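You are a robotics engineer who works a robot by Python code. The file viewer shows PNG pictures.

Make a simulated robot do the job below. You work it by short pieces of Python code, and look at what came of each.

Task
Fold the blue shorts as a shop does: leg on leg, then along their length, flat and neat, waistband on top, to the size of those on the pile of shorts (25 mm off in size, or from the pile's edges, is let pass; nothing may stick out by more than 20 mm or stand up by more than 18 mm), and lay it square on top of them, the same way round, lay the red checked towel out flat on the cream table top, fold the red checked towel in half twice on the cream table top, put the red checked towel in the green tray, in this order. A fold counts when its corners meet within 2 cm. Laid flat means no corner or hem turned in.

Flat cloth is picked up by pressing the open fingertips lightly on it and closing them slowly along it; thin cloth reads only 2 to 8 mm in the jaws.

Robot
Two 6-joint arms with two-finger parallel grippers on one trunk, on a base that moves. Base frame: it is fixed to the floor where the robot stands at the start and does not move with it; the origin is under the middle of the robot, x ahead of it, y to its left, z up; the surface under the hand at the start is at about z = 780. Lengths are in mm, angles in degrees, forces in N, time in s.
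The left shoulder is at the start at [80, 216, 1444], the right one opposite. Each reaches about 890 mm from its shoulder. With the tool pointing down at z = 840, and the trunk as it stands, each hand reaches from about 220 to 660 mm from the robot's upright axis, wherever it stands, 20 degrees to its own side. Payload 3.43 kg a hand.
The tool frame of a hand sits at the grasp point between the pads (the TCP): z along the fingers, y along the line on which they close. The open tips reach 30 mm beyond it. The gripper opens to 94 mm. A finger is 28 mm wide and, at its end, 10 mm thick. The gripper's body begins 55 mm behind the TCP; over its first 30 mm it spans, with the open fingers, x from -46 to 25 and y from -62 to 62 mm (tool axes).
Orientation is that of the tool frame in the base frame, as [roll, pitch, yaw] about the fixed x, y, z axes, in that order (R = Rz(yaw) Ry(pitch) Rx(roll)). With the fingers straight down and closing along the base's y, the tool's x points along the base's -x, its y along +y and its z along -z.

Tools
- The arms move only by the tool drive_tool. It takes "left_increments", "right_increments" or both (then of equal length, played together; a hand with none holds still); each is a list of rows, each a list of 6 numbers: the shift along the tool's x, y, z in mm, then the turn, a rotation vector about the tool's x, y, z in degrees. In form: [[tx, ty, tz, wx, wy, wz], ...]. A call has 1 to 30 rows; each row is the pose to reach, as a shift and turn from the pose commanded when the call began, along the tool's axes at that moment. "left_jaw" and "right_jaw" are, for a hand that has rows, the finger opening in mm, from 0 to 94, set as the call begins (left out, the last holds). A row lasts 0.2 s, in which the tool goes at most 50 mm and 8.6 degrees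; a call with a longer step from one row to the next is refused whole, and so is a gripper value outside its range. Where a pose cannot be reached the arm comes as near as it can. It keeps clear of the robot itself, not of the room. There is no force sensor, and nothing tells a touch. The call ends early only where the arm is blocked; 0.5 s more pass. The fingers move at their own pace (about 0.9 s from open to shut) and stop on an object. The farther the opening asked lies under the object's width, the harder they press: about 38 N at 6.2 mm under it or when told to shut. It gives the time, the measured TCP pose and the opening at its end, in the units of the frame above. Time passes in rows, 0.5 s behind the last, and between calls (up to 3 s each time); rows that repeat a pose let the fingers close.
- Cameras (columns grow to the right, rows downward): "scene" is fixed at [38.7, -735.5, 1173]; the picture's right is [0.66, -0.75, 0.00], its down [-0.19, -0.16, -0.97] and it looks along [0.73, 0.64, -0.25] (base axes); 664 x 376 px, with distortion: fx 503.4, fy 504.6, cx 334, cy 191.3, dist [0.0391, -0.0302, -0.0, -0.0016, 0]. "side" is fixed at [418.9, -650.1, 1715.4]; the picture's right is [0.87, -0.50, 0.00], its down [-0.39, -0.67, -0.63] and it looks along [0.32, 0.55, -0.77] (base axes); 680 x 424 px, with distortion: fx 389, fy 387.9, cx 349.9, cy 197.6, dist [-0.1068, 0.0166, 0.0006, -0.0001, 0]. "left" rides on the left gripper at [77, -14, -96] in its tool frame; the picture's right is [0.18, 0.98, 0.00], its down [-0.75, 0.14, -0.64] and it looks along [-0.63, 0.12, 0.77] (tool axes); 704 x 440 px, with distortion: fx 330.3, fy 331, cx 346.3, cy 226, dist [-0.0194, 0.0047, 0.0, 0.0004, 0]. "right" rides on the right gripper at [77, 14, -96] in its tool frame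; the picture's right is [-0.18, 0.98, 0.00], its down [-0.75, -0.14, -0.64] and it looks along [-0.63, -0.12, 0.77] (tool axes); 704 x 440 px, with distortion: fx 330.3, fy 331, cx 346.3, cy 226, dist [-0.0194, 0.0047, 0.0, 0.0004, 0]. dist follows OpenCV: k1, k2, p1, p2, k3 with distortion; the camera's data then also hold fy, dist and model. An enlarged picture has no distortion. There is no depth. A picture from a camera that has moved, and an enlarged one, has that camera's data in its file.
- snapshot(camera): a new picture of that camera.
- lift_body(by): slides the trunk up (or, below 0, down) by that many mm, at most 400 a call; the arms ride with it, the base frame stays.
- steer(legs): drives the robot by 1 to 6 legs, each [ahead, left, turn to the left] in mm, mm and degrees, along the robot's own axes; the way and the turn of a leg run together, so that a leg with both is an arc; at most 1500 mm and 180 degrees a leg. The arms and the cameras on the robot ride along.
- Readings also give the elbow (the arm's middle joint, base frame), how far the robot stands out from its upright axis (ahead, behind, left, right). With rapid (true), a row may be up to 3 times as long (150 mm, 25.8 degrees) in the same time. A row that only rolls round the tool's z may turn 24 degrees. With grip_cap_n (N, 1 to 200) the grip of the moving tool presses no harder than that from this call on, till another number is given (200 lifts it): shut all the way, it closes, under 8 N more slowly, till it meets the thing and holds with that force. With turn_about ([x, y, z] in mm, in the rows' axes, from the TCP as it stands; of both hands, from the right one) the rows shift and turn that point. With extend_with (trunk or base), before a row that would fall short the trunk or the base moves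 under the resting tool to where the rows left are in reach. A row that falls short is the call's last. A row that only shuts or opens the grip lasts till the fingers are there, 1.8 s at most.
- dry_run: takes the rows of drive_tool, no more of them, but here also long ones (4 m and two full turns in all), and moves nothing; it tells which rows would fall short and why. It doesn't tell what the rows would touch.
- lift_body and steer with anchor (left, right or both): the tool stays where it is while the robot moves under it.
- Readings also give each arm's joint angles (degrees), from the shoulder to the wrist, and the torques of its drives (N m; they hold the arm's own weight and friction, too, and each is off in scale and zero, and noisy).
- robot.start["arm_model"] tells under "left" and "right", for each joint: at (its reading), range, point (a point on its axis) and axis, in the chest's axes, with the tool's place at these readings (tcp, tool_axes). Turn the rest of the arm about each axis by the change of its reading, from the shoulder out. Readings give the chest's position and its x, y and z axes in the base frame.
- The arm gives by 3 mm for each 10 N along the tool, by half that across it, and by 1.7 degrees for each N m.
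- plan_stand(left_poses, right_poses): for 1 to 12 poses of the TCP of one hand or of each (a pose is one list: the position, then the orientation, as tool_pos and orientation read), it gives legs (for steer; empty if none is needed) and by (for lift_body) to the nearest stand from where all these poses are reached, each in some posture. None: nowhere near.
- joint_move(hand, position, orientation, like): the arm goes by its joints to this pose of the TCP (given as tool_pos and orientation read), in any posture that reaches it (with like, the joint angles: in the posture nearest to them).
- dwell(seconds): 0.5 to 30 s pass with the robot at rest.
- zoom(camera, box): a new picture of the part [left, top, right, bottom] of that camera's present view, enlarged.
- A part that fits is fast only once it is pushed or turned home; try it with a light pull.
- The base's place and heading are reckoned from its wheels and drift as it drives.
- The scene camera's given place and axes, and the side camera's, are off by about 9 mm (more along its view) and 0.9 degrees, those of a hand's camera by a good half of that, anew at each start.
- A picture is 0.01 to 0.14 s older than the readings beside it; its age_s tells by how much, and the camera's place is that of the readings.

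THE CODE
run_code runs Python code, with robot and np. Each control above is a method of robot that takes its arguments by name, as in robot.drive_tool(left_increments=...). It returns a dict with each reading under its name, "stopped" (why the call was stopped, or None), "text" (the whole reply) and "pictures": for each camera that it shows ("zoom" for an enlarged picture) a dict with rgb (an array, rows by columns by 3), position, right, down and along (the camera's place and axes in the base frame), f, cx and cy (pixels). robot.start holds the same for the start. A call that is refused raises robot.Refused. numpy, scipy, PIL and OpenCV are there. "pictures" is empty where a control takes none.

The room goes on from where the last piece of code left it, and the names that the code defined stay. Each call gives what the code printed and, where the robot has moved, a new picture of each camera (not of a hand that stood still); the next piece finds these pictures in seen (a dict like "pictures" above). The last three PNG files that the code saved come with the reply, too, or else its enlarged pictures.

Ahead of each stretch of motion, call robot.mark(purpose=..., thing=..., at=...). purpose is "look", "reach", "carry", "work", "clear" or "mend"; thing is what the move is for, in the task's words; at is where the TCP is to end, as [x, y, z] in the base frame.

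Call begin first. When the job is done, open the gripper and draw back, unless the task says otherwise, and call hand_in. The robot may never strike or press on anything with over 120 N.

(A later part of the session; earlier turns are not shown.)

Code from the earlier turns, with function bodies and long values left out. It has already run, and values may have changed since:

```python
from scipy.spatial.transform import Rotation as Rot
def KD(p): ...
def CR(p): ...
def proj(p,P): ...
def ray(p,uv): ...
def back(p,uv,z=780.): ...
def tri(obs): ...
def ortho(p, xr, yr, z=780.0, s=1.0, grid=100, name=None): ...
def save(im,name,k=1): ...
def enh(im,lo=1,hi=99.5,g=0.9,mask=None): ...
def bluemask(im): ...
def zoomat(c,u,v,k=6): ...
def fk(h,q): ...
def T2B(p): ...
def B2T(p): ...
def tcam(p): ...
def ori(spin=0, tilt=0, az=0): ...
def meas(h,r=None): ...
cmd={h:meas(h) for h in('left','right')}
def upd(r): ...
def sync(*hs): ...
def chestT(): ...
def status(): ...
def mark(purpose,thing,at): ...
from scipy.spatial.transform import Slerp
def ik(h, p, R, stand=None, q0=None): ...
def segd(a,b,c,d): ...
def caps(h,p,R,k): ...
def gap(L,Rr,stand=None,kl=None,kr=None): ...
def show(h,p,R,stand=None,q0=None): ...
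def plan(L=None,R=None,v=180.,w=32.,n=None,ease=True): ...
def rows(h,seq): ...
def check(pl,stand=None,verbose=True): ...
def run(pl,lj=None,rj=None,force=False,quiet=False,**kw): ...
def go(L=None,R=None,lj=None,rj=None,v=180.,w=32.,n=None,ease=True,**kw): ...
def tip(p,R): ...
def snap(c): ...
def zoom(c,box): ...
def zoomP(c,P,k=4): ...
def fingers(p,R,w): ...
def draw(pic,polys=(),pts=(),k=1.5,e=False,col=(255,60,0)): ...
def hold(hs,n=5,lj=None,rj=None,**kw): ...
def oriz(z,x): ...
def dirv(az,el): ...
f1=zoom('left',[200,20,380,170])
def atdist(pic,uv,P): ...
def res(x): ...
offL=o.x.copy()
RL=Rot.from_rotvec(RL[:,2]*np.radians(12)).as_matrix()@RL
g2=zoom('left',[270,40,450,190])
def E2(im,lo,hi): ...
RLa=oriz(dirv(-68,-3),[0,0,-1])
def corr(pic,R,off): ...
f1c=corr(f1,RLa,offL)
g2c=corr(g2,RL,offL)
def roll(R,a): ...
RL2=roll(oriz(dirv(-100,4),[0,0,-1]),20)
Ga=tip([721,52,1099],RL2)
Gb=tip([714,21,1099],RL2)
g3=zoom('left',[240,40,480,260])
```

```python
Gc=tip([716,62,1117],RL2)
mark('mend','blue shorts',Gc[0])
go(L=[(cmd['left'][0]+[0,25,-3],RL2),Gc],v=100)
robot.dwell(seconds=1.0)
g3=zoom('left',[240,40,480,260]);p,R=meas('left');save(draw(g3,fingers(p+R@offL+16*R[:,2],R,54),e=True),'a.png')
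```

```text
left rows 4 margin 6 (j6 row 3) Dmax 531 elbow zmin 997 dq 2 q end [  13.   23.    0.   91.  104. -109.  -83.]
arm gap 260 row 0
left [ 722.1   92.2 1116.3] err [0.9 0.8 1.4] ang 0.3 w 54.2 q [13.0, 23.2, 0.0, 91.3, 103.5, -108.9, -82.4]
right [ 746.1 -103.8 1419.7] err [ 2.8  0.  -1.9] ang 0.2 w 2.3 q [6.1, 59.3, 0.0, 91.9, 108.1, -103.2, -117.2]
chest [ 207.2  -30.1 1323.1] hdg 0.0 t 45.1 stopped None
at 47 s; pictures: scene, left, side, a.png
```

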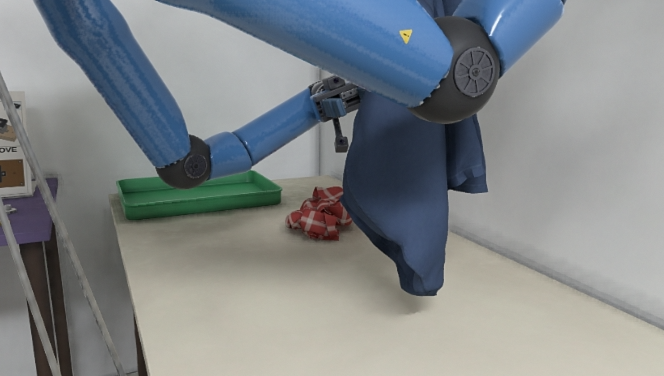

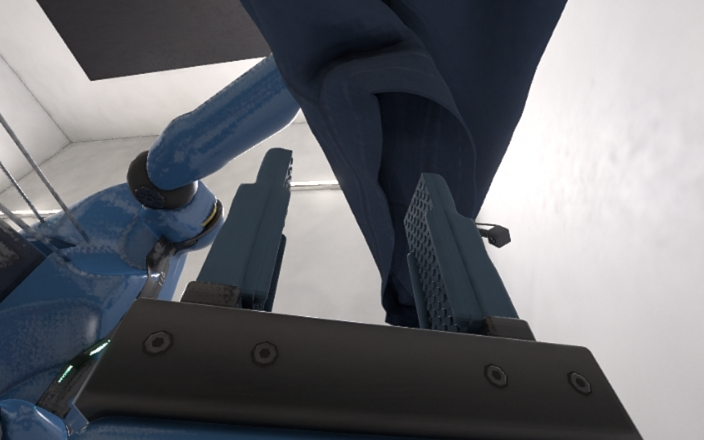

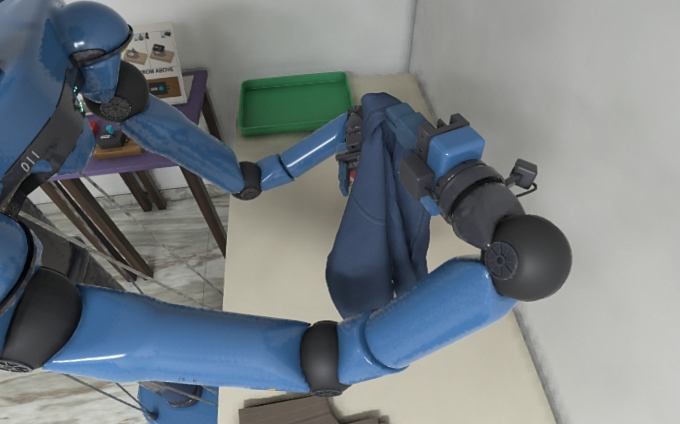

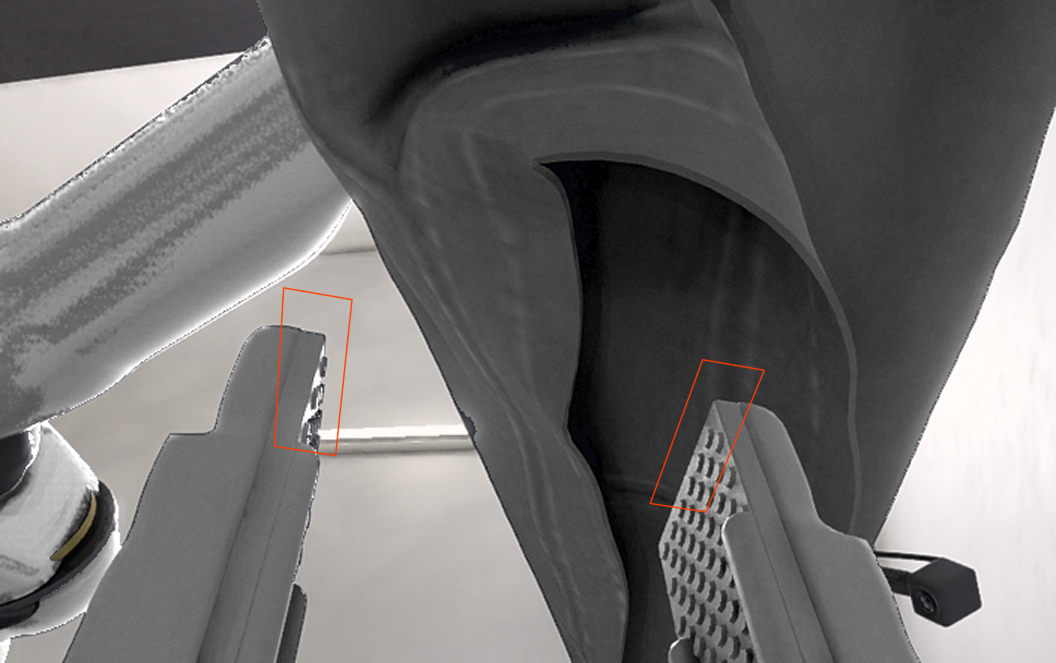

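```python
g3c=corr(g3,RL2,offL)
print(tri([(f1c,np.array((735,383))/1.7),(g2c,np.array((721,263))/1.7),(g3c,np.array((537,163))/1.5)]))
print(tri([(g2c,np.array((721,263))/1.7),(g3c,np.array((537,163))/1.5)]))
print(tri([(f1c,np.array((468,380))/1.7),(g2c,np.array((440,268))/1.7),(g3c,np.array((400,175))/1.5)]))
for nm,uv in dict(kink=(537,163),seamedge=(577,260),bottom=(700,183),far=(855,400)).items():
    d=ray(g3c,np.array(uv)/1.5)[0]
    print(nm,[np.round(g3c['position']+d*(v-g3c['position'][1])/d[1]) for v in(55,45,35,25)])
```

```text
(array([ 727.3,   58.9, 1079.4]), [2.6, 3.2, 4.2])
(array([ 728.6,   77.3, 1070.8]), [2.6, 2.6])
(array([ 696.7,   19. , 1094.9]), [1.8, 2.4, 3.3])
kink [array([ 725.,   55., 1077.]), array([ 723.,   45., 1081.]), array([ 721.,   35., 1085.]), array([ 719.,   25., 1090.])]
seamedge [array([ 728.,   55., 1090.]), array([ 727.,   45., 1096.]), array([ 725.,   35., 1101.]), array([ 724.,   25., 1106.])]
bottom [array([ 744.,   55., 1081.]), array([ 744.,   45., 1086.]), array([ 744.,   35., 1090.]), array([ 744.,   25., 1095.])]
far [array([ 765.,   55., 1114.]), array([ 766.,   45., 1122.]), array([ 768.,   35., 1129.]), array([ 770.,   25., 1136.])]
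at 47 s; pictures: none, as the robot has not moved
```

```python
Gd=tip([714,30,1114],RL2);Ge=tip([713,27,1098],RL2)
mark('reach','blue shorts',Ge[0])
go(L=[Gd,Ge],v=70)
g3=zoom('left',[240,40,480,260]);save(E2(g3['rgb'],10,90),'a.png',1.5)
```

```text
left rows 5 margin 7 (j6 row 0) Dmax 531 elbow zmin 998 dq 2 q end [   9.   21.    0.   91.  101. -106.  -86.]
arm gap 257 row 3
left [ 719.5   57.1 1095.5] err [ 1.3  0.6 -0.4] ang 0.3 w 54.2 q [8.9, 20.8, 0.0, 91.2, 100.9, -105.8, -85.7]
right [ 746.  -103.9 1419.7] err [ 2.8 -0.1 -1.9] ang 0.2 w 2.3 q [6.1, 59.3, 0.0, 91.9, 108.1, -103.2, -117.2]
chest [ 207.1  -30.1 1323.1] hdg 0.0 t 48.7 stopped None
at 49 s; pictures: scene, left, side, a.png
```

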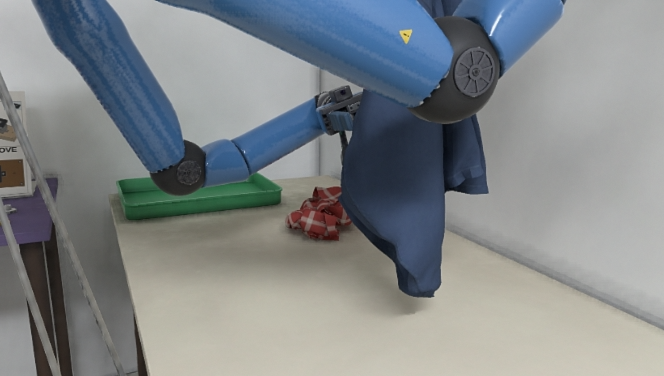

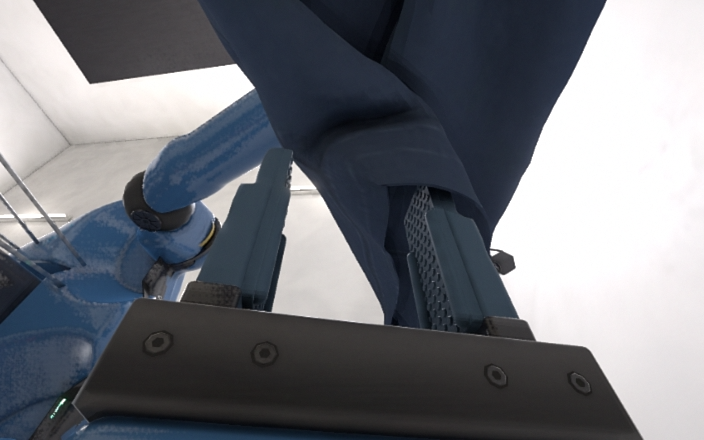

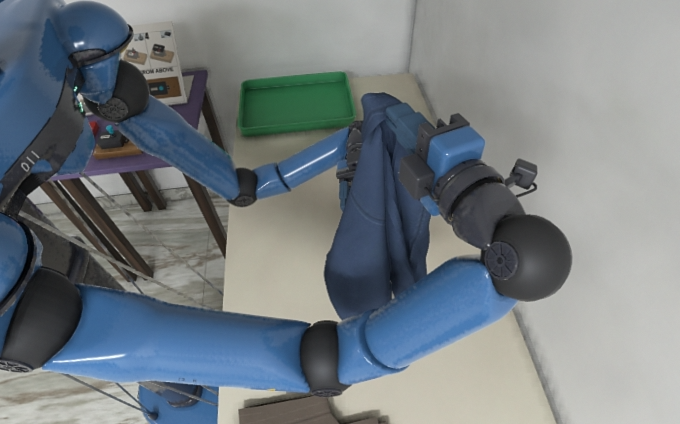

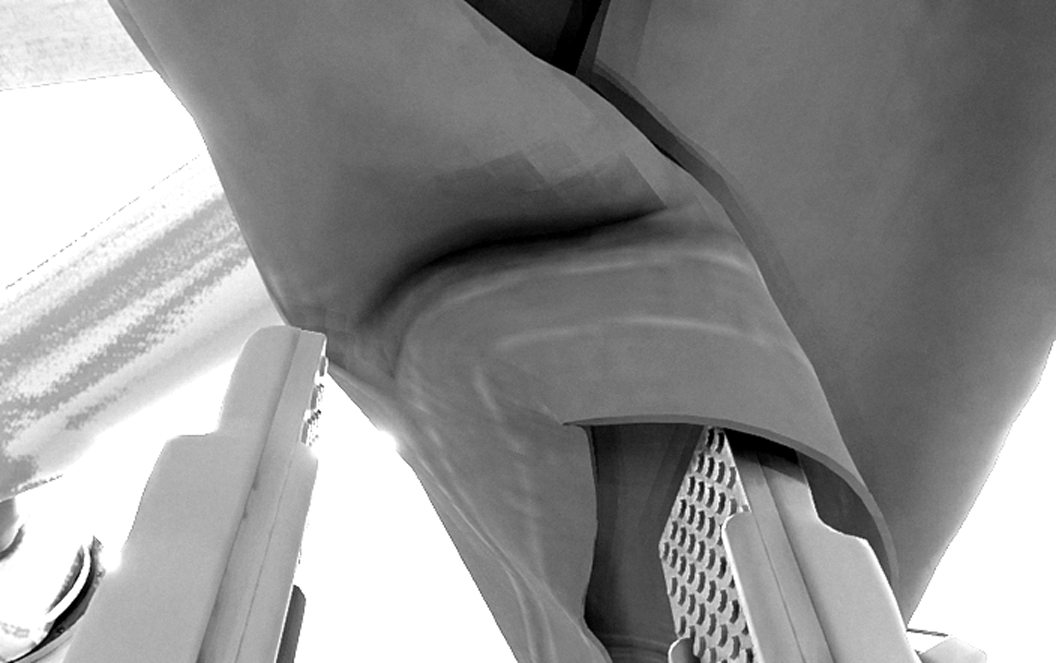

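```python
g3c=corr(g3,RL2,offL)
for nm,uv in dict(kink=(563,424),junction=(398,380),bottom=(740,425)).items():
    d=ray(g3c,np.array(uv)/1.5)[0]
    print(nm,[np.round(g3c['position']+d*(v-g3c['position'][1])/d[1]) for v in(55,45,35,25,10)])
Gf=tip([713,15,1097],RL2)
mark('reach','blue shorts',Gf[0])
go(L=[Gf],n=2,quiet=True)
hold(['left'],5,lj=0);status()
g3=zoom('left',[240,40,480,260]);save(E2(g3['rgb'],10,90),'a.png',1.5)
```

```text
kink [array([ 728.,   55., 1072.]), array([ 726.,   45., 1080.]), array([ 724.,   35., 1087.]), array([ 722.,   25., 1095.]), array([ 720.,   10., 1106.])]
junction [array([ 711.,   55., 1066.]), array([ 707.,   45., 1073.]), array([ 703.,   35., 1079.]), array([ 699.,   25., 1086.]), array([ 694.,   10., 1096.])]
bottom [array([ 746.,   55., 1073.]), array([ 747.,   45., 1081.]), array([ 747.,   35., 1088.]), array([ 747.,   25., 1096.]), array([ 748.,   10., 1107.])]
left [ 719.1   45.5 1094.2] err [ 0.9  1.  -0.7] ang 0.3 w 2.1 q [7.5, 20.4, 0.0, 91.6, 100.3, -104.4, -85.8]
right [ 746.1 -103.8 1419.7] err [ 2.8  0.  -1.9] ang 0.2 w 2.3 q [6.1, 59.3, 0.0, 91.9, 108.1, -103.2, -117.2]
chest [ 207.1  -30.1 1323.1] hdg 0.0 t 52.6 stopped None
at 53 s; pictures: scene, left, side, a.png
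```

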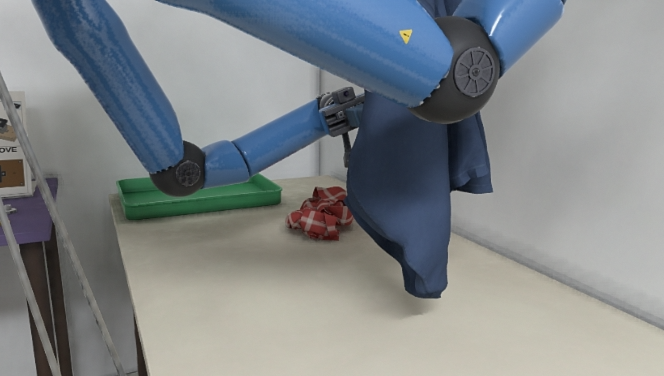

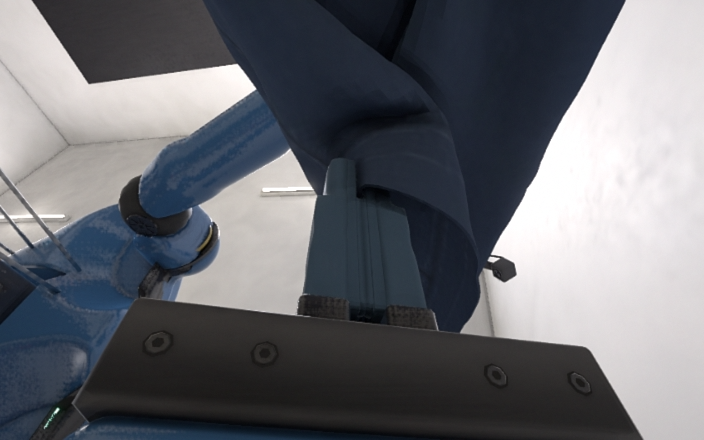

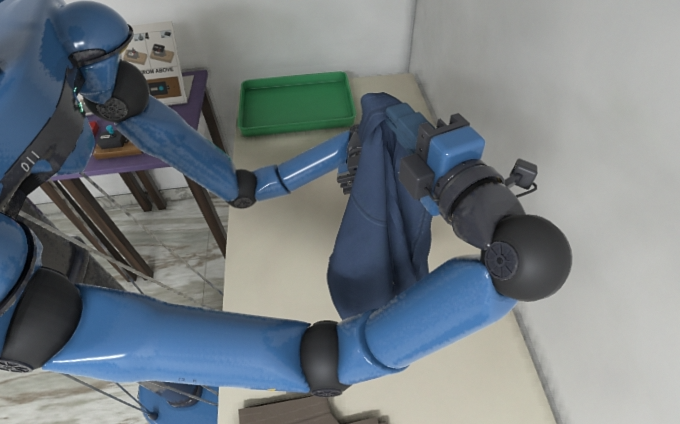

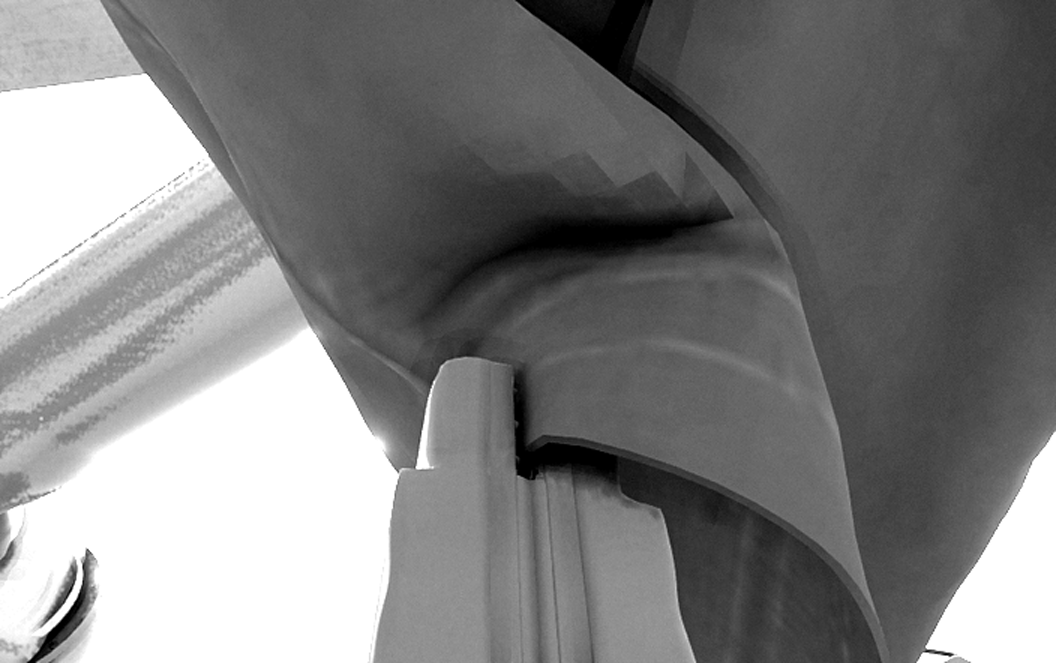

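```python
def orizy(z,y):
    z=np.array(z,float);z/=np.linalg.norm(z);y=np.array(y,float);y=y-z*(y@z);y/=np.linalg.norm(y);return np.c_[np.cross(y,z),y,z]
def tipof(h): return cmd[h][0]+30*cmd[h][1][:,2]
Lend=orizy(dirv(5,-12),[0,0,-1])
sl=Slerp([0,1],Rot.from_matrix([cmd['left'][1],Lend]))
Lw=[tip([725,110,1170],sl(.3).as_matrix()),tip([745,140,1300],sl(.62).as_matrix()),tip([790,50,1425],Lend)]
Rr1=oriz(dirv(85,5),dirv(-5,0))
Rw=[tip([738,-110,1400],oriz(dirv(100,0),dirv(10,0))),tip([735,-165,1340],oriz(dirv(92,3),dirv(2,0))),tip([725,-160,1225],Rr1)]
pl=plan(L=Lw,R=Rw,v=200,w=38);check(pl)
print([round(np.linalg.norm(a[0]+30*a[1][:,2]-b[0]-30*b[1][:,2])) for a,b in zip(pl['left'],pl['right'])])
```

```text
left rows 21 margin -4 (j4 row 15) Dmax 526 elbow zmin 962 dq 19 q end [ -30.   57.    0.  131.  -36. -109.   85.]
right rows 21 margin 12 (j6 row 0) Dmax 526 elbow zmin 1011 dq 3 q end [  19.   25.    0.  109.  104.  -97. -135.]
arm gap 178 row 20
[335, 333, 331, 328, 325, 320, 315, 310, 307, 306, 307, 308, 307, 304, 300, 296, 292, 290, 291, 294, 297]
at 53 s; pictures: none, as the robot has not moved
```

```python
Lend=orizy(dirv(5,-6),[0,0,-1])
sl=Slerp([0,1],Rot.from_matrix([cmd['left'][1],Lend]))
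Lw=[tip([770,95,1170],sl(.3).as_matrix()),tip([835,120,1300],sl(.62).as_matrix()),tip([865,30,1425],Lend)]
Rr1=oriz(dirv(70,5),dirv(-20,0))
Rw=[tip([765,-115,1400],oriz(dirv(96,0),dirv(6,0))),tip([790,-175,1340],oriz(dirv(84,3),dirv(-6,0))),tip([780,-165,1225],Rr1)]
pl=plan(L=Lw,R=Rw,v=200,w=38)
print([round(np.linalg.norm(a[0]+30*a[1][:,2]-b[0]-30*b[1][:,2])) for a,b in zip(pl['left'],pl['right'])])
if check(pl):
    mark('work','blue shorts',Lw[-1][0]);run(pl,quiet=True);status()
```

```text
[335, 331, 327, 323, 318, 312, 306, 301, 299, 299, 300, 301, 300, 296, 292, 288, 286, 286, 289, 292]
left rows 20 margin 12 (j6 row 0) Dmax 530 elbow zmin 975 dq 21 q end [-27.  54.   0. 120. -32. -90.  94.]
right rows 20 margin 12 (j6 row 0) Dmax 527 elbow zmin 1009 dq 3 q end [  19.   24.    0.  110.   93.  -86. -136.]
arm gap 179 row 16
left [ 836.7   26.2 1427.5] err [ 1.4 -1.2 -0.6] ang 0.3 w 2.1 q [-27.1, 53.8, 0.0, 119.6, -31.9, -90.6, 93.2]
right [ 771.4 -192.1 1220.7] err [ 1.7  1.  -1.7] ang 0.4 w 2.3 q [18.6, 24.0, 0.0, 110.4, 92.5, -85.3, -135.6]
chest [ 207.2  -30.1 1323.1] hdg 0.0 t 58.3 stopped None
at 58 s; pictures: scene, right, left, side
```

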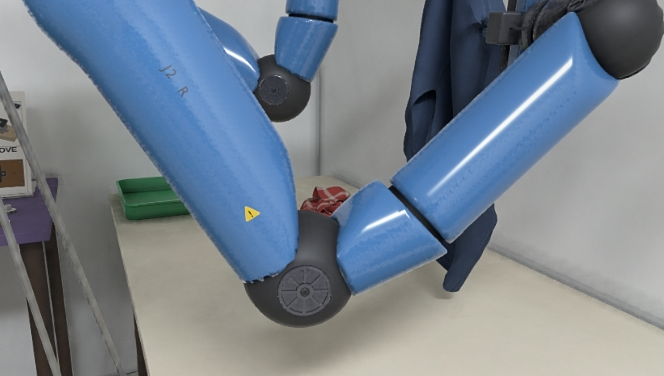

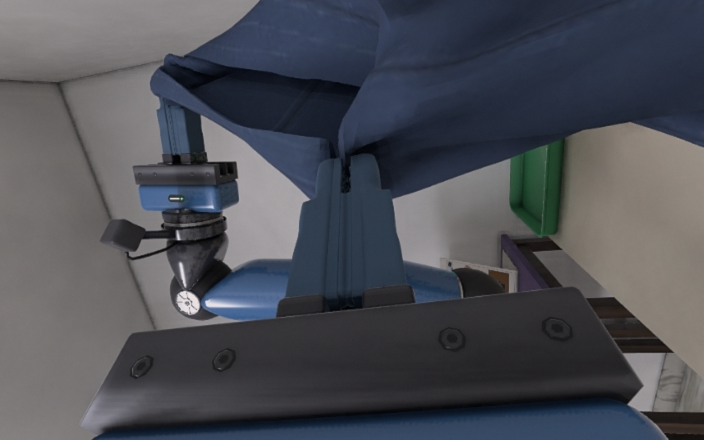

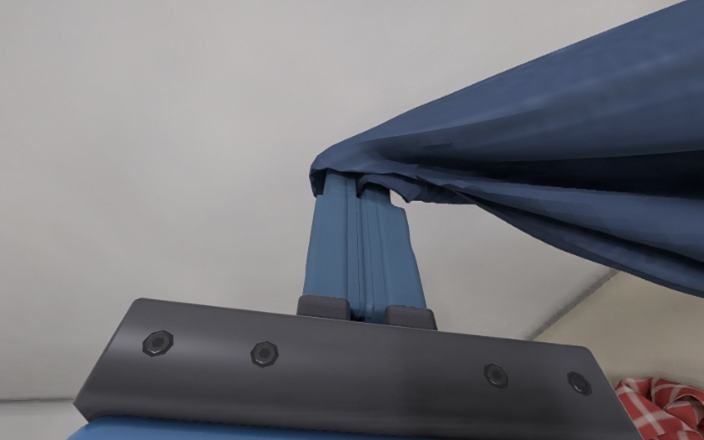

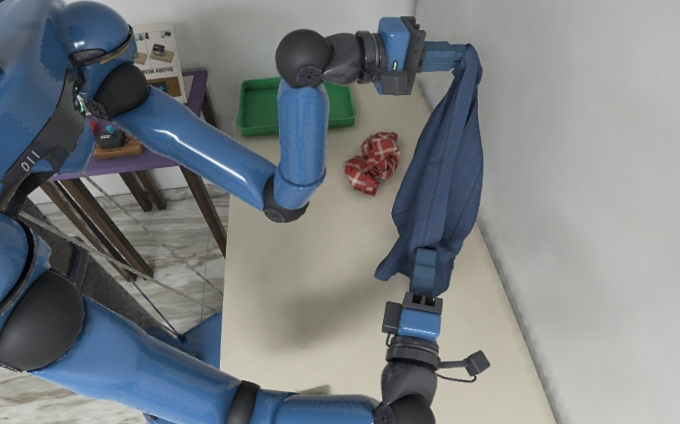

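```python
p,R=cmd['right']
Rw=[(p-25*R[:,2],R),tip([700,-170,1150],oriz(dirv(45,0),[0,0,-1])),tip([625,-45,1085],orizy(dirv(20,0),[0,0,1]))]
pl=plan(R=Rw,v=200,w=41)
pl['right']=[cmd['right']]*2+pl['right']
if check(pl):
    mark('reach','blue shorts',Rw[-1][0]);run(pl,rj=50,quiet=True);status()
```

```text
right rows 27 margin 3 (j4 row 22) Dmax 453 elbow zmin 959 dq 36 q end [-46. -28.   0. 143. -49. -35. 133.]
arm gap 27 row 26
left [ 836.7   26.7 1427.7] err [ 1.5 -0.7 -0.4] ang 0.2 w 2.1 q [-27.0, 53.7, 0.0, 119.7, -31.8, -90.5, 93.2]
right [ 597.   -53.5 1081.9] err [ 0.2  1.8 -3.1] ang 0.4 w 49.8 q [-46.2, -27.8, 0.0, 142.1, -50.4, -35.3, 134.3]
chest [ 206.9  -30.1 1323.1] hdg 0.0 t 65.8 stopped None
at 66 s; pictures: scene, right, side
```

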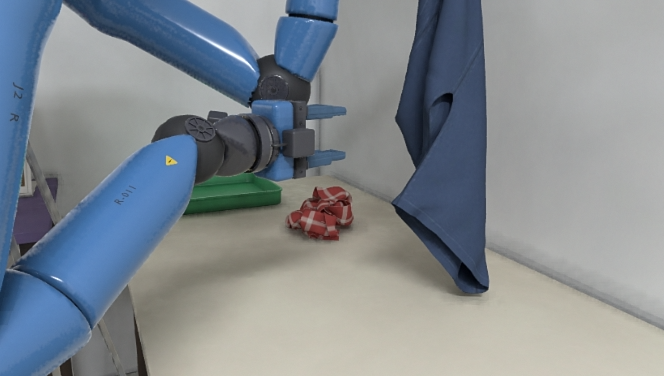

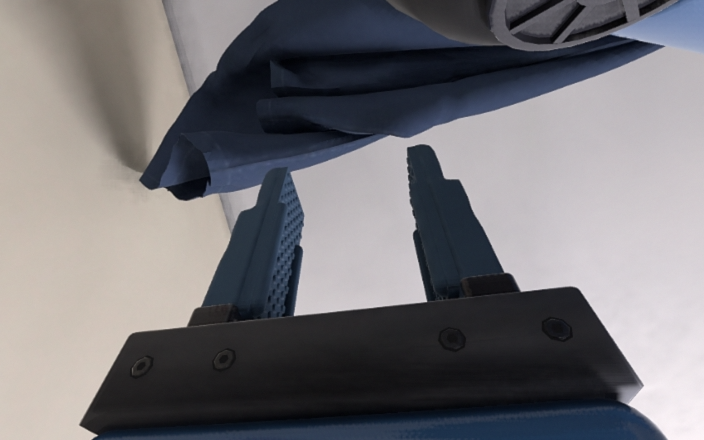

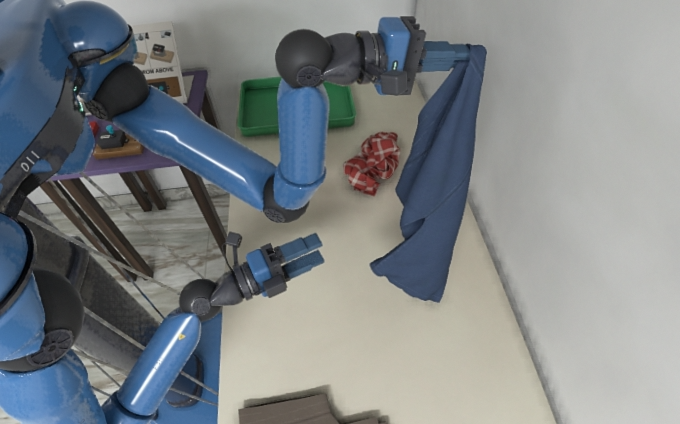

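```python
e1=zoom('side',[385,35,505,175]);e2=zoom('side',[360,165,500,305])
save(np.vstack([enh(e1['rgb'],hi=97),enh(e2['rgb'])]),'a.png',1.4)
e3=zoom('scene',[370,0,520,160]);e4=zoom('scene',[370,145,520,305])
save(np.vstack([enh(e3['rgb']),enh(e4['rgb'])]),'b.png',1.4)
e5=zoom('right',[130,0,460,210]);e6=snap('left')
save(np.vstack([enh(e5['rgb'],hi=95),enh(e6['rgb'],hi=90)]),'c.png',1.4)
```

```text
at 73 s; pictures: a.png, b.png, c.png
```

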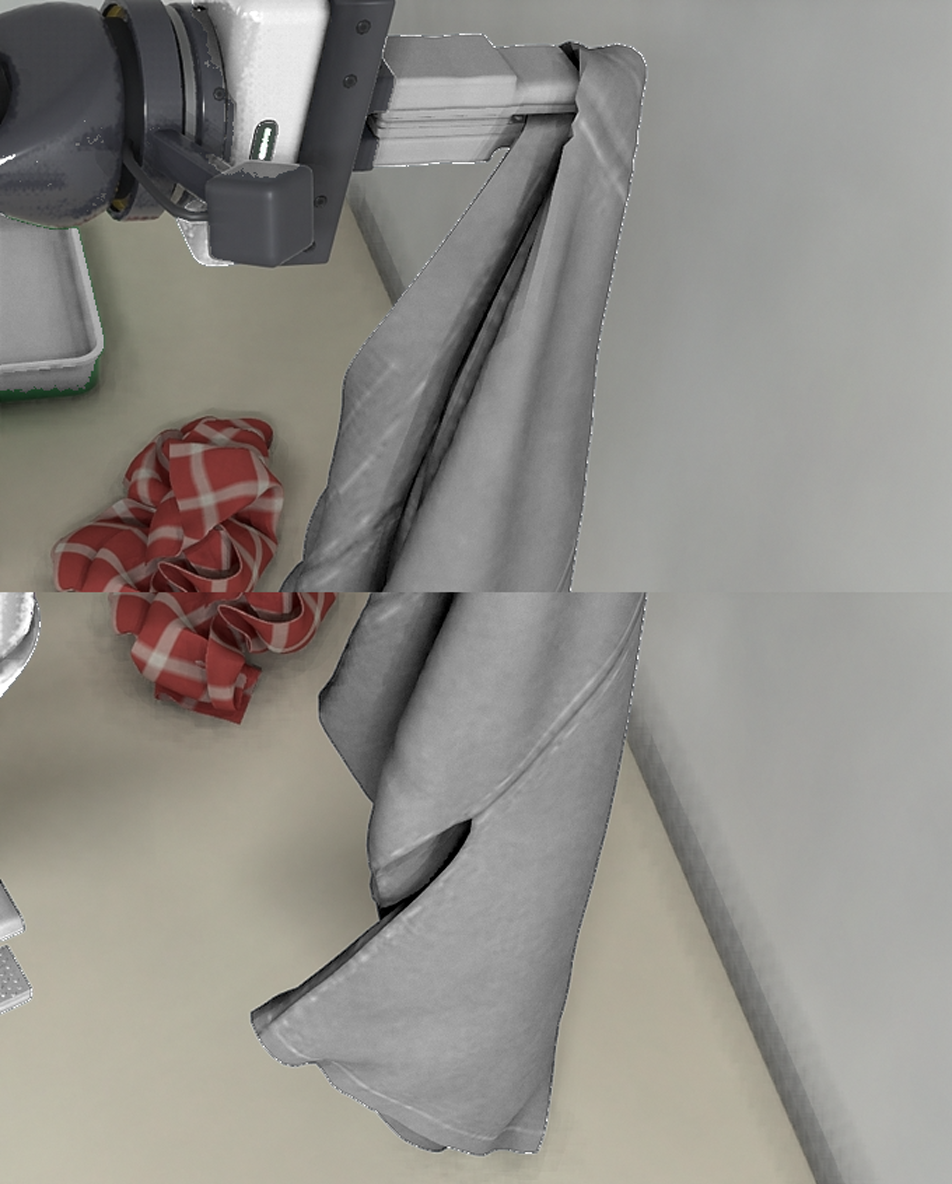

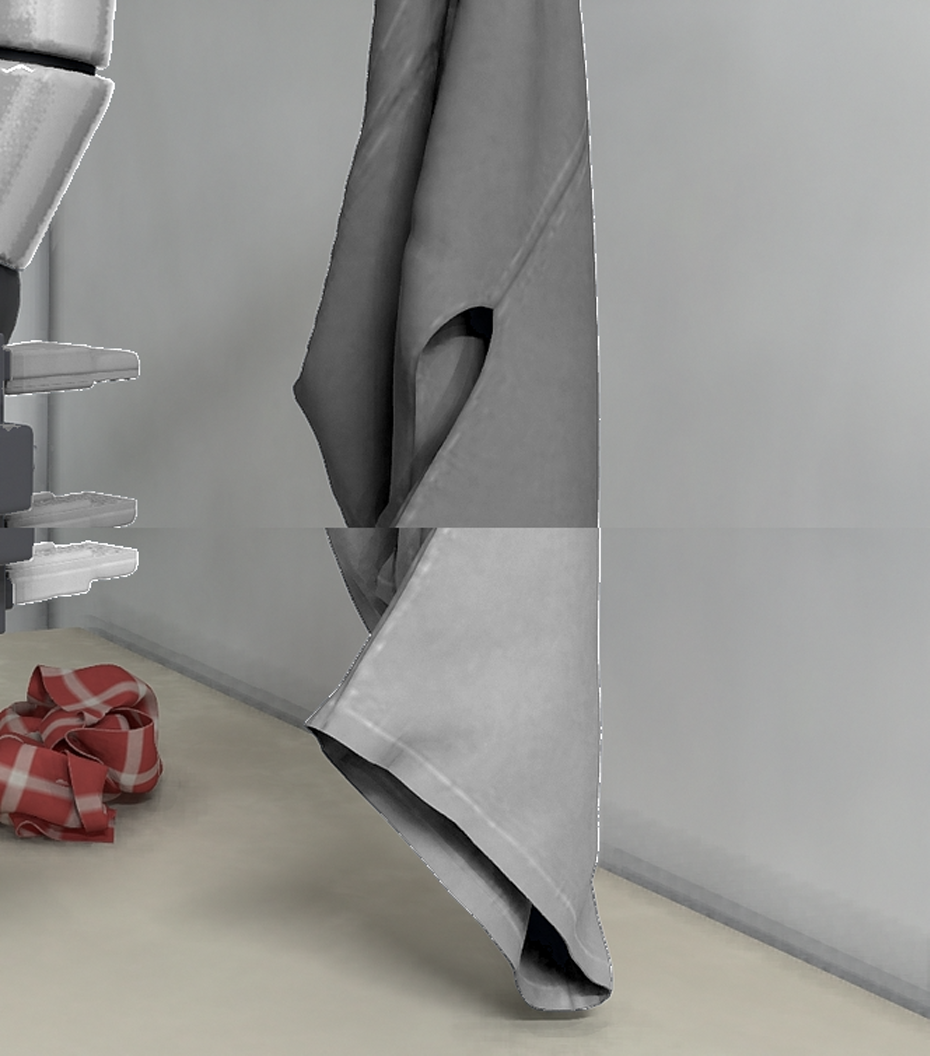

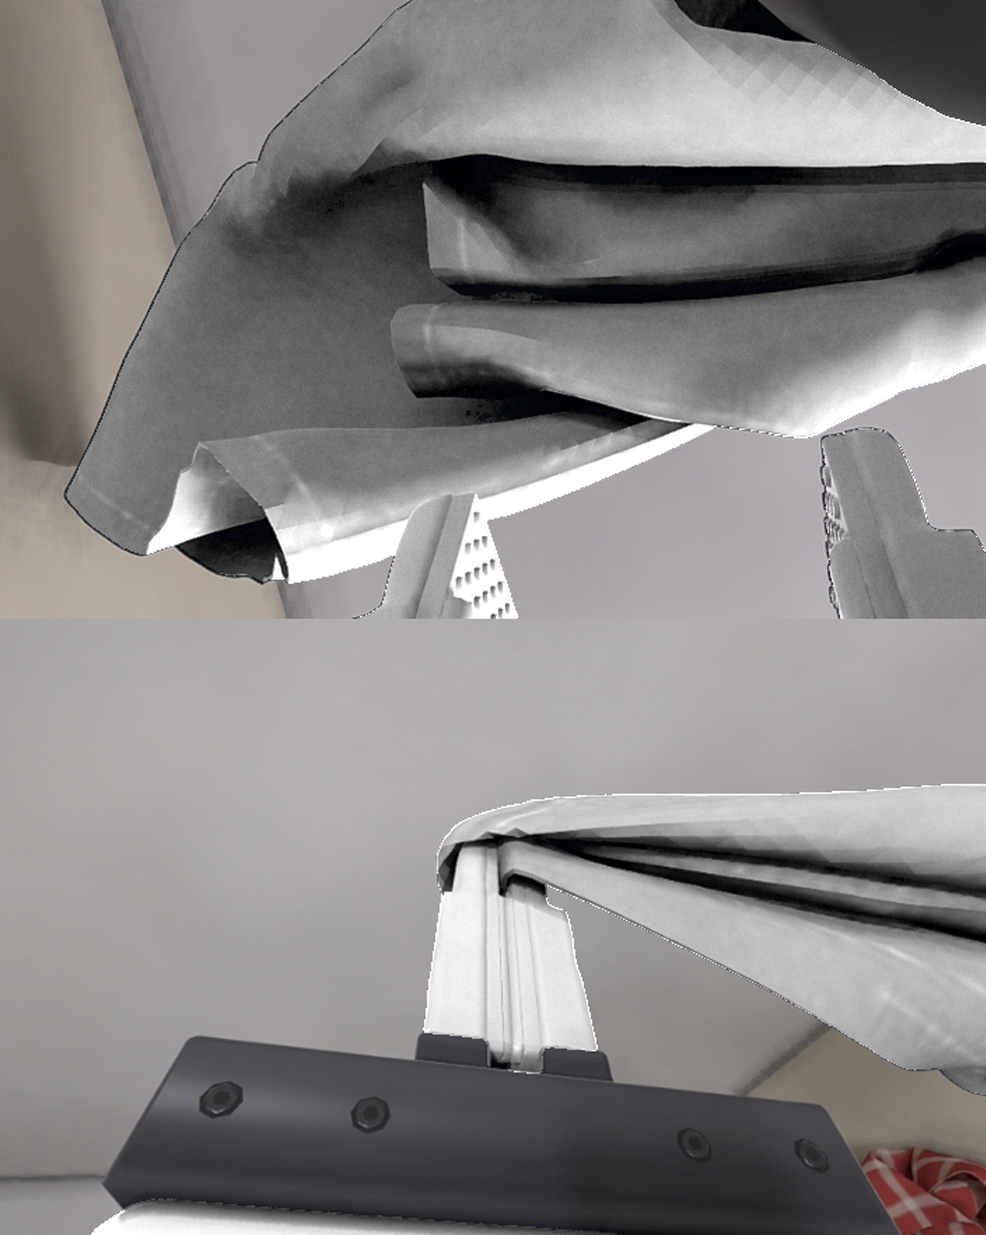

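```python
def ride(r):
    # carry the commanded poses along with the chest
    c0,Rc0=chestT();upd(r);c1,Rc1=chestT()
    for h in cmd: cmd[h]=(c1+Rc1@Rc0.T@(cmd[h][0]-c0),Rc1@Rc0.T@cmd[h][1])
    return r
st=(207,-30,1473,0)
Lh=orizy(dirv(0,-48),dirv(-90,-22))
show('left',*tip([850,60,1450],Lh),st)
show('right',*tip([640,-130,1100],orizy(dirv(40,0),[0,0,1])),st)
mark('mend','blue shorts',tip([850,60,1450],Lh)[0])
ride(robot.lift_body(by=150));status()
pl=plan(L=[tip([850,60,1450],Lh)],R=[tip([640,-130,1100],orizy(dirv(40,0),[0,0,1]))],w=38)
if check(pl): run(pl,quiet=True);status()
```

```text
left [ 830.   60. 1472.] q [ -17.   59.    0.  110.  -14. -128.  169.] margin -13(j6) D 451 elbow z 1319 NO
right [ 617. -149. 1100.] q [ 12. -29.   0. 119. -90.  52. 180.] margin -8(j7) D 413 elbow z 1137 NO
left [ 836.4   28.5 1577.3] err [-0.3 -0.3 -0.1] ang 0.2 w 2.1 q [-27.0, 53.8, 0.0, 119.7, -31.8, -90.6, 93.1]
right [ 596.6  -55.2 1231. ] err [-1.5 -1.4 -3.3] ang 0.4 w 49.8 q [-46.1, -27.9, 0.0, 142.2, -50.3, -35.3, 134.2]
chest [ 208.3  -28.7 1472.5] hdg 0.0 t 75.3 stopped None
left rows 12 margin -13 (j6 row 11) Dmax 451 elbow zmin 1290 dq 8 q end [ -17.   59.    0.  110.  -15. -128.  169.]
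right rows 12 margin 5 (j4 row 0) Dmax 412 elbow zmin 1137 dq 35 q end [ 12. -29.   0. 119.  90. -52.   0.]
arm gap 35 row 0
at 76 s; pictures: scene, right, left, side
```

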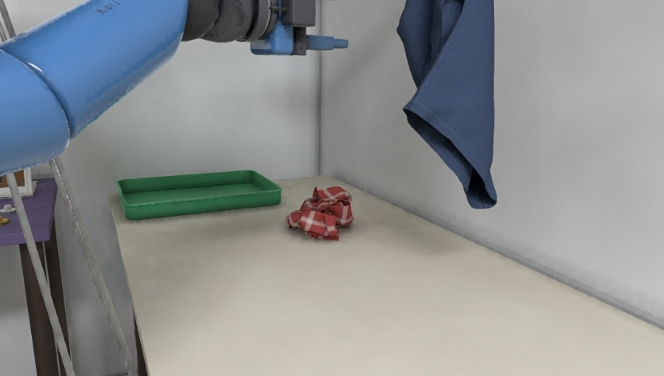

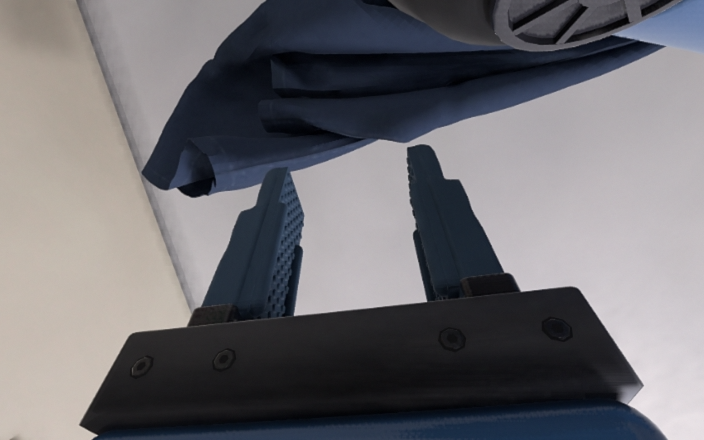

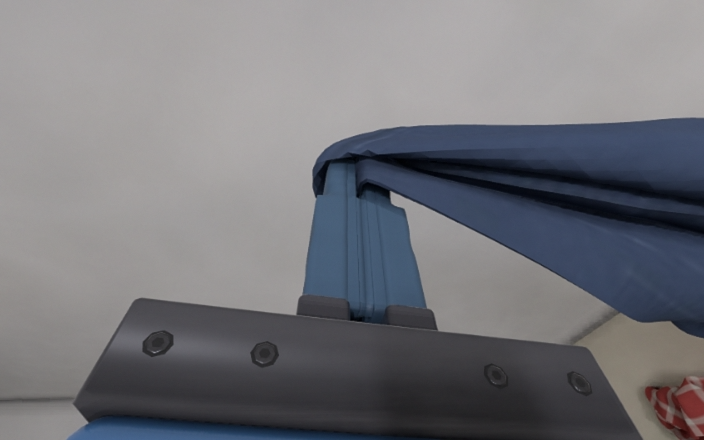

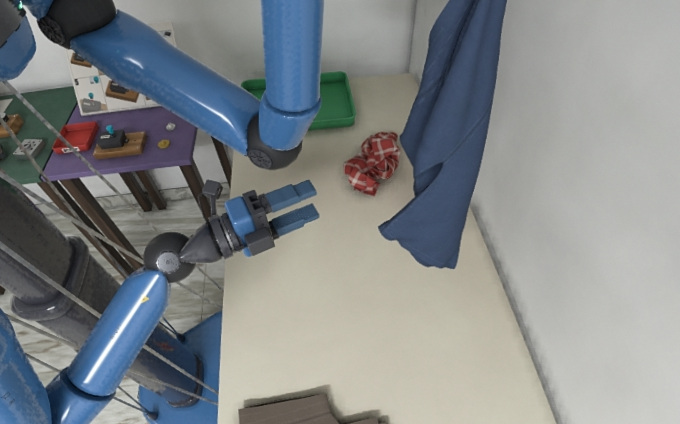

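```python
mark('mend','blue shorts',tip([790,70,1450],Lh)[0])
ride(robot.steer(legs=[[-255,40,0]]));status()
Lh=orizy(dirv(0,-48),dirv(-90,-22))
Rp=tip([590,-110,1110],orizy(dirv(25,-10),[0,0,1]))
pl=plan(L=[tip([790,70,1450],Lh)],R=[Rp],w=38)
if check(pl): run(pl,quiet=True);status()
```

```text
left [ 576.    69.1 1579.1] err [-0.   0.   1.2] ang 0.3 w 2.1 q [-27.0, 54.0, 0.0, 119.5, -31.8, -90.8, 93.5]
right [ 336.6  -14.  1233.3] err [-1.9 -0.  -0.9] ang 0.4 w 49.8 q [-46.1, -27.8, 0.0, 142.3, -50.0, -35.4, 133.9]
chest [ -52.1   10.6 1471.4] hdg 0.1 t 78.5 stopped None
left rows 12 margin -4 (j7 row 11) Dmax 644 elbow zmin 1292 dq 8 q end [-15.  79.   0.  52. -10. -90. 176.]
right rows 12 margin 6 (j4 row 0) Dmax 477 elbow zmin 1108 dq 14 q end [  1.  -0.   0. 104.  48. -35.  43.]
arm gap 29 row 0
at 79 s; pictures: scene, right, left, side
```

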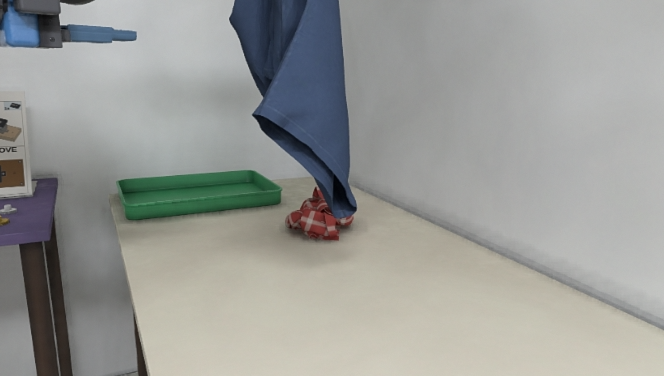

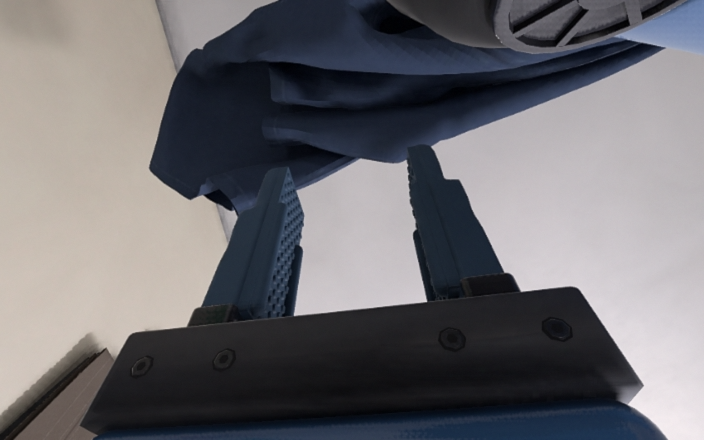

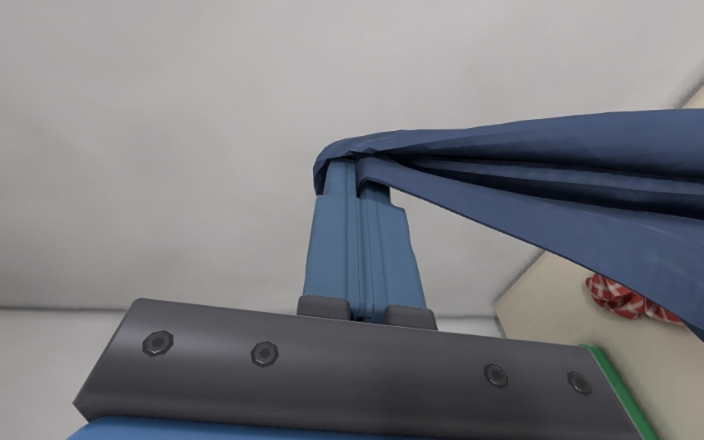

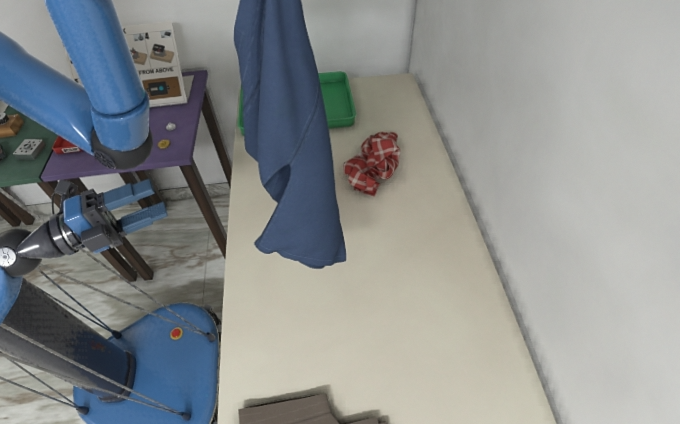

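```python
Lh=orizy(dirv(0,-58),dirv(-90,-24))
pl=plan(L=[tip([735,110,1445],Lh)],R=[tip([545,-90,1110],orizy(dirv(25,-10),[0,0,1]))],w=38)
if check(pl): run(pl,quiet=True);status()
```

```text
left rows 13 margin -2 (j7 row 12) Dmax 619 elbow zmin 1292 dq 7 q end [ -11.   77.    0.   63.   -6. -108.  174.]
right rows 13 margin 5 (j4 row 0) Dmax 445 elbow zmin 1108 dq 11 q end [ -3.  -7.   0. 112.  43. -33.  48.]
arm gap 30 row 0
at 79 s; pictures: none, as the robot has not moved
```

```python
Lh=ori(155,32,0)
pl=plan(L=[tip([735,110,1445],Lh)],R=[tip([545,-90,1110],orizy(dirv(25,-10),[0,0,1]))],w=38)
if check(pl): run(pl,quiet=True);status()
```

```text
left rows 12 margin 5 (j6 row 8) Dmax 619 elbow zmin 1293 dq 7 q end [ -11.   77.    0.   63.   -6. -108.  163.]
right rows 12 margin 5 (j4 row 0) Dmax 445 elbow zmin 1108 dq 12 q end [ -3.  -7.   0. 112.  43. -33.  48.]
arm gap 31 row 0
left [ 722.3  109.5 1469.8] err [ 3.2 -0.5 -0.6] ang 0.5 w 2.1 q [-11.4, 76.9, 0.0, 62.9, -6.2, -108.6, 162.9]
right [ 520.  -103.1 1113.3] err [ 1.8 -0.6 -1.9] ang 0.5 w 49.8 q [-3.3, -7.6, 0.0, 111.7, 42.0, -31.9, 48.5]
chest [ -49.4   11.1 1473.1] hdg 0.1 t 85.7 stopped None
at 86 s; pictures: scene, right, left, side
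```

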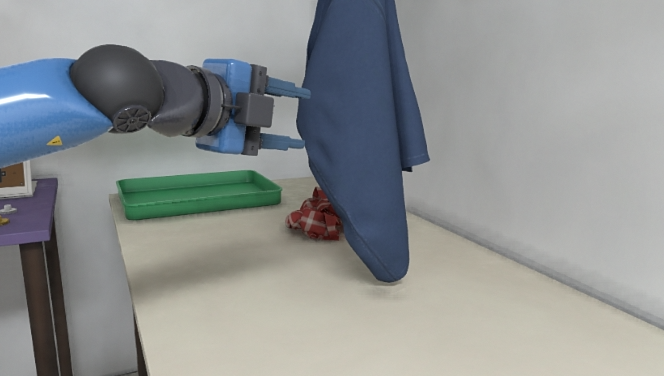

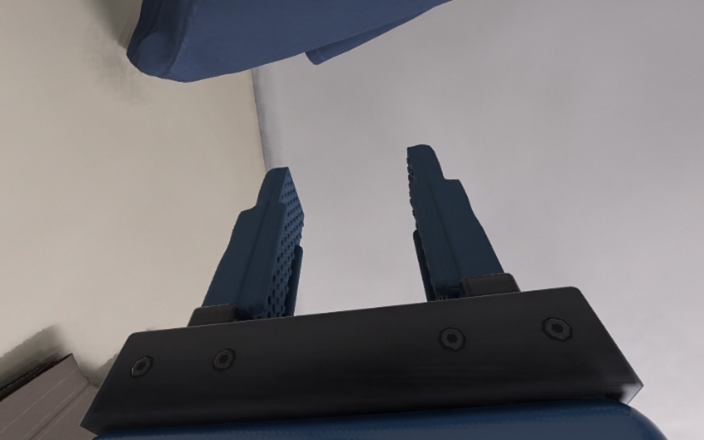

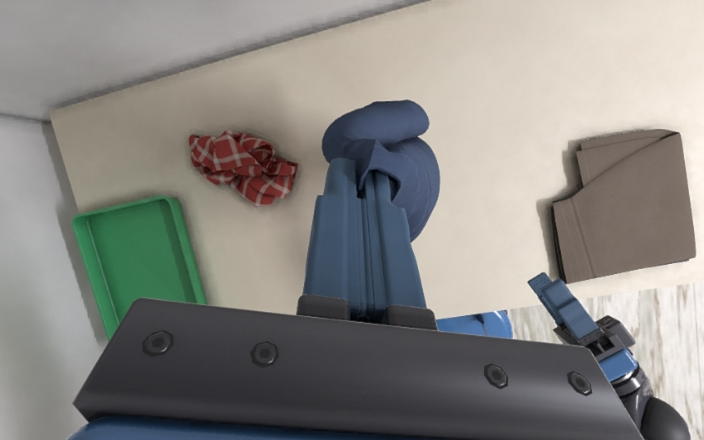

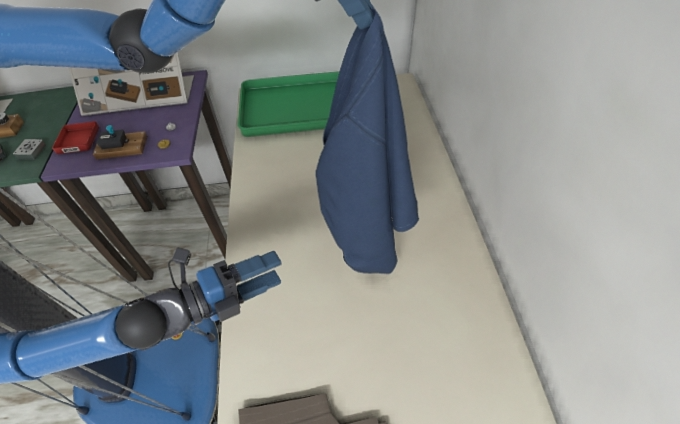

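```python
e1=zoom('side',[300,0,440,140]);e2=zoom('side',[300,135,440,275])
save(np.vstack([enh(e1['rgb'],hi=97),enh(e2['rgb'])]),'a.png',1.4)
e3=zoom('scene',[280,0,450,150]);e4=zoom('scene',[280,140,450,290])
save(np.vstack([enh(e3['rgb']),enh(e4['rgb'])]),'b.png',1.4)
pileL=zoom('left',[520,110,704,300]);e6=zoom('left',[290,90,460,250])
save(np.vstack([pileL['rgb'],enh(e6['rgb'],hi=95)]),'c.png',1.4)
```

```text
at 92 s; pictures: a.png, b.png, c.png
```

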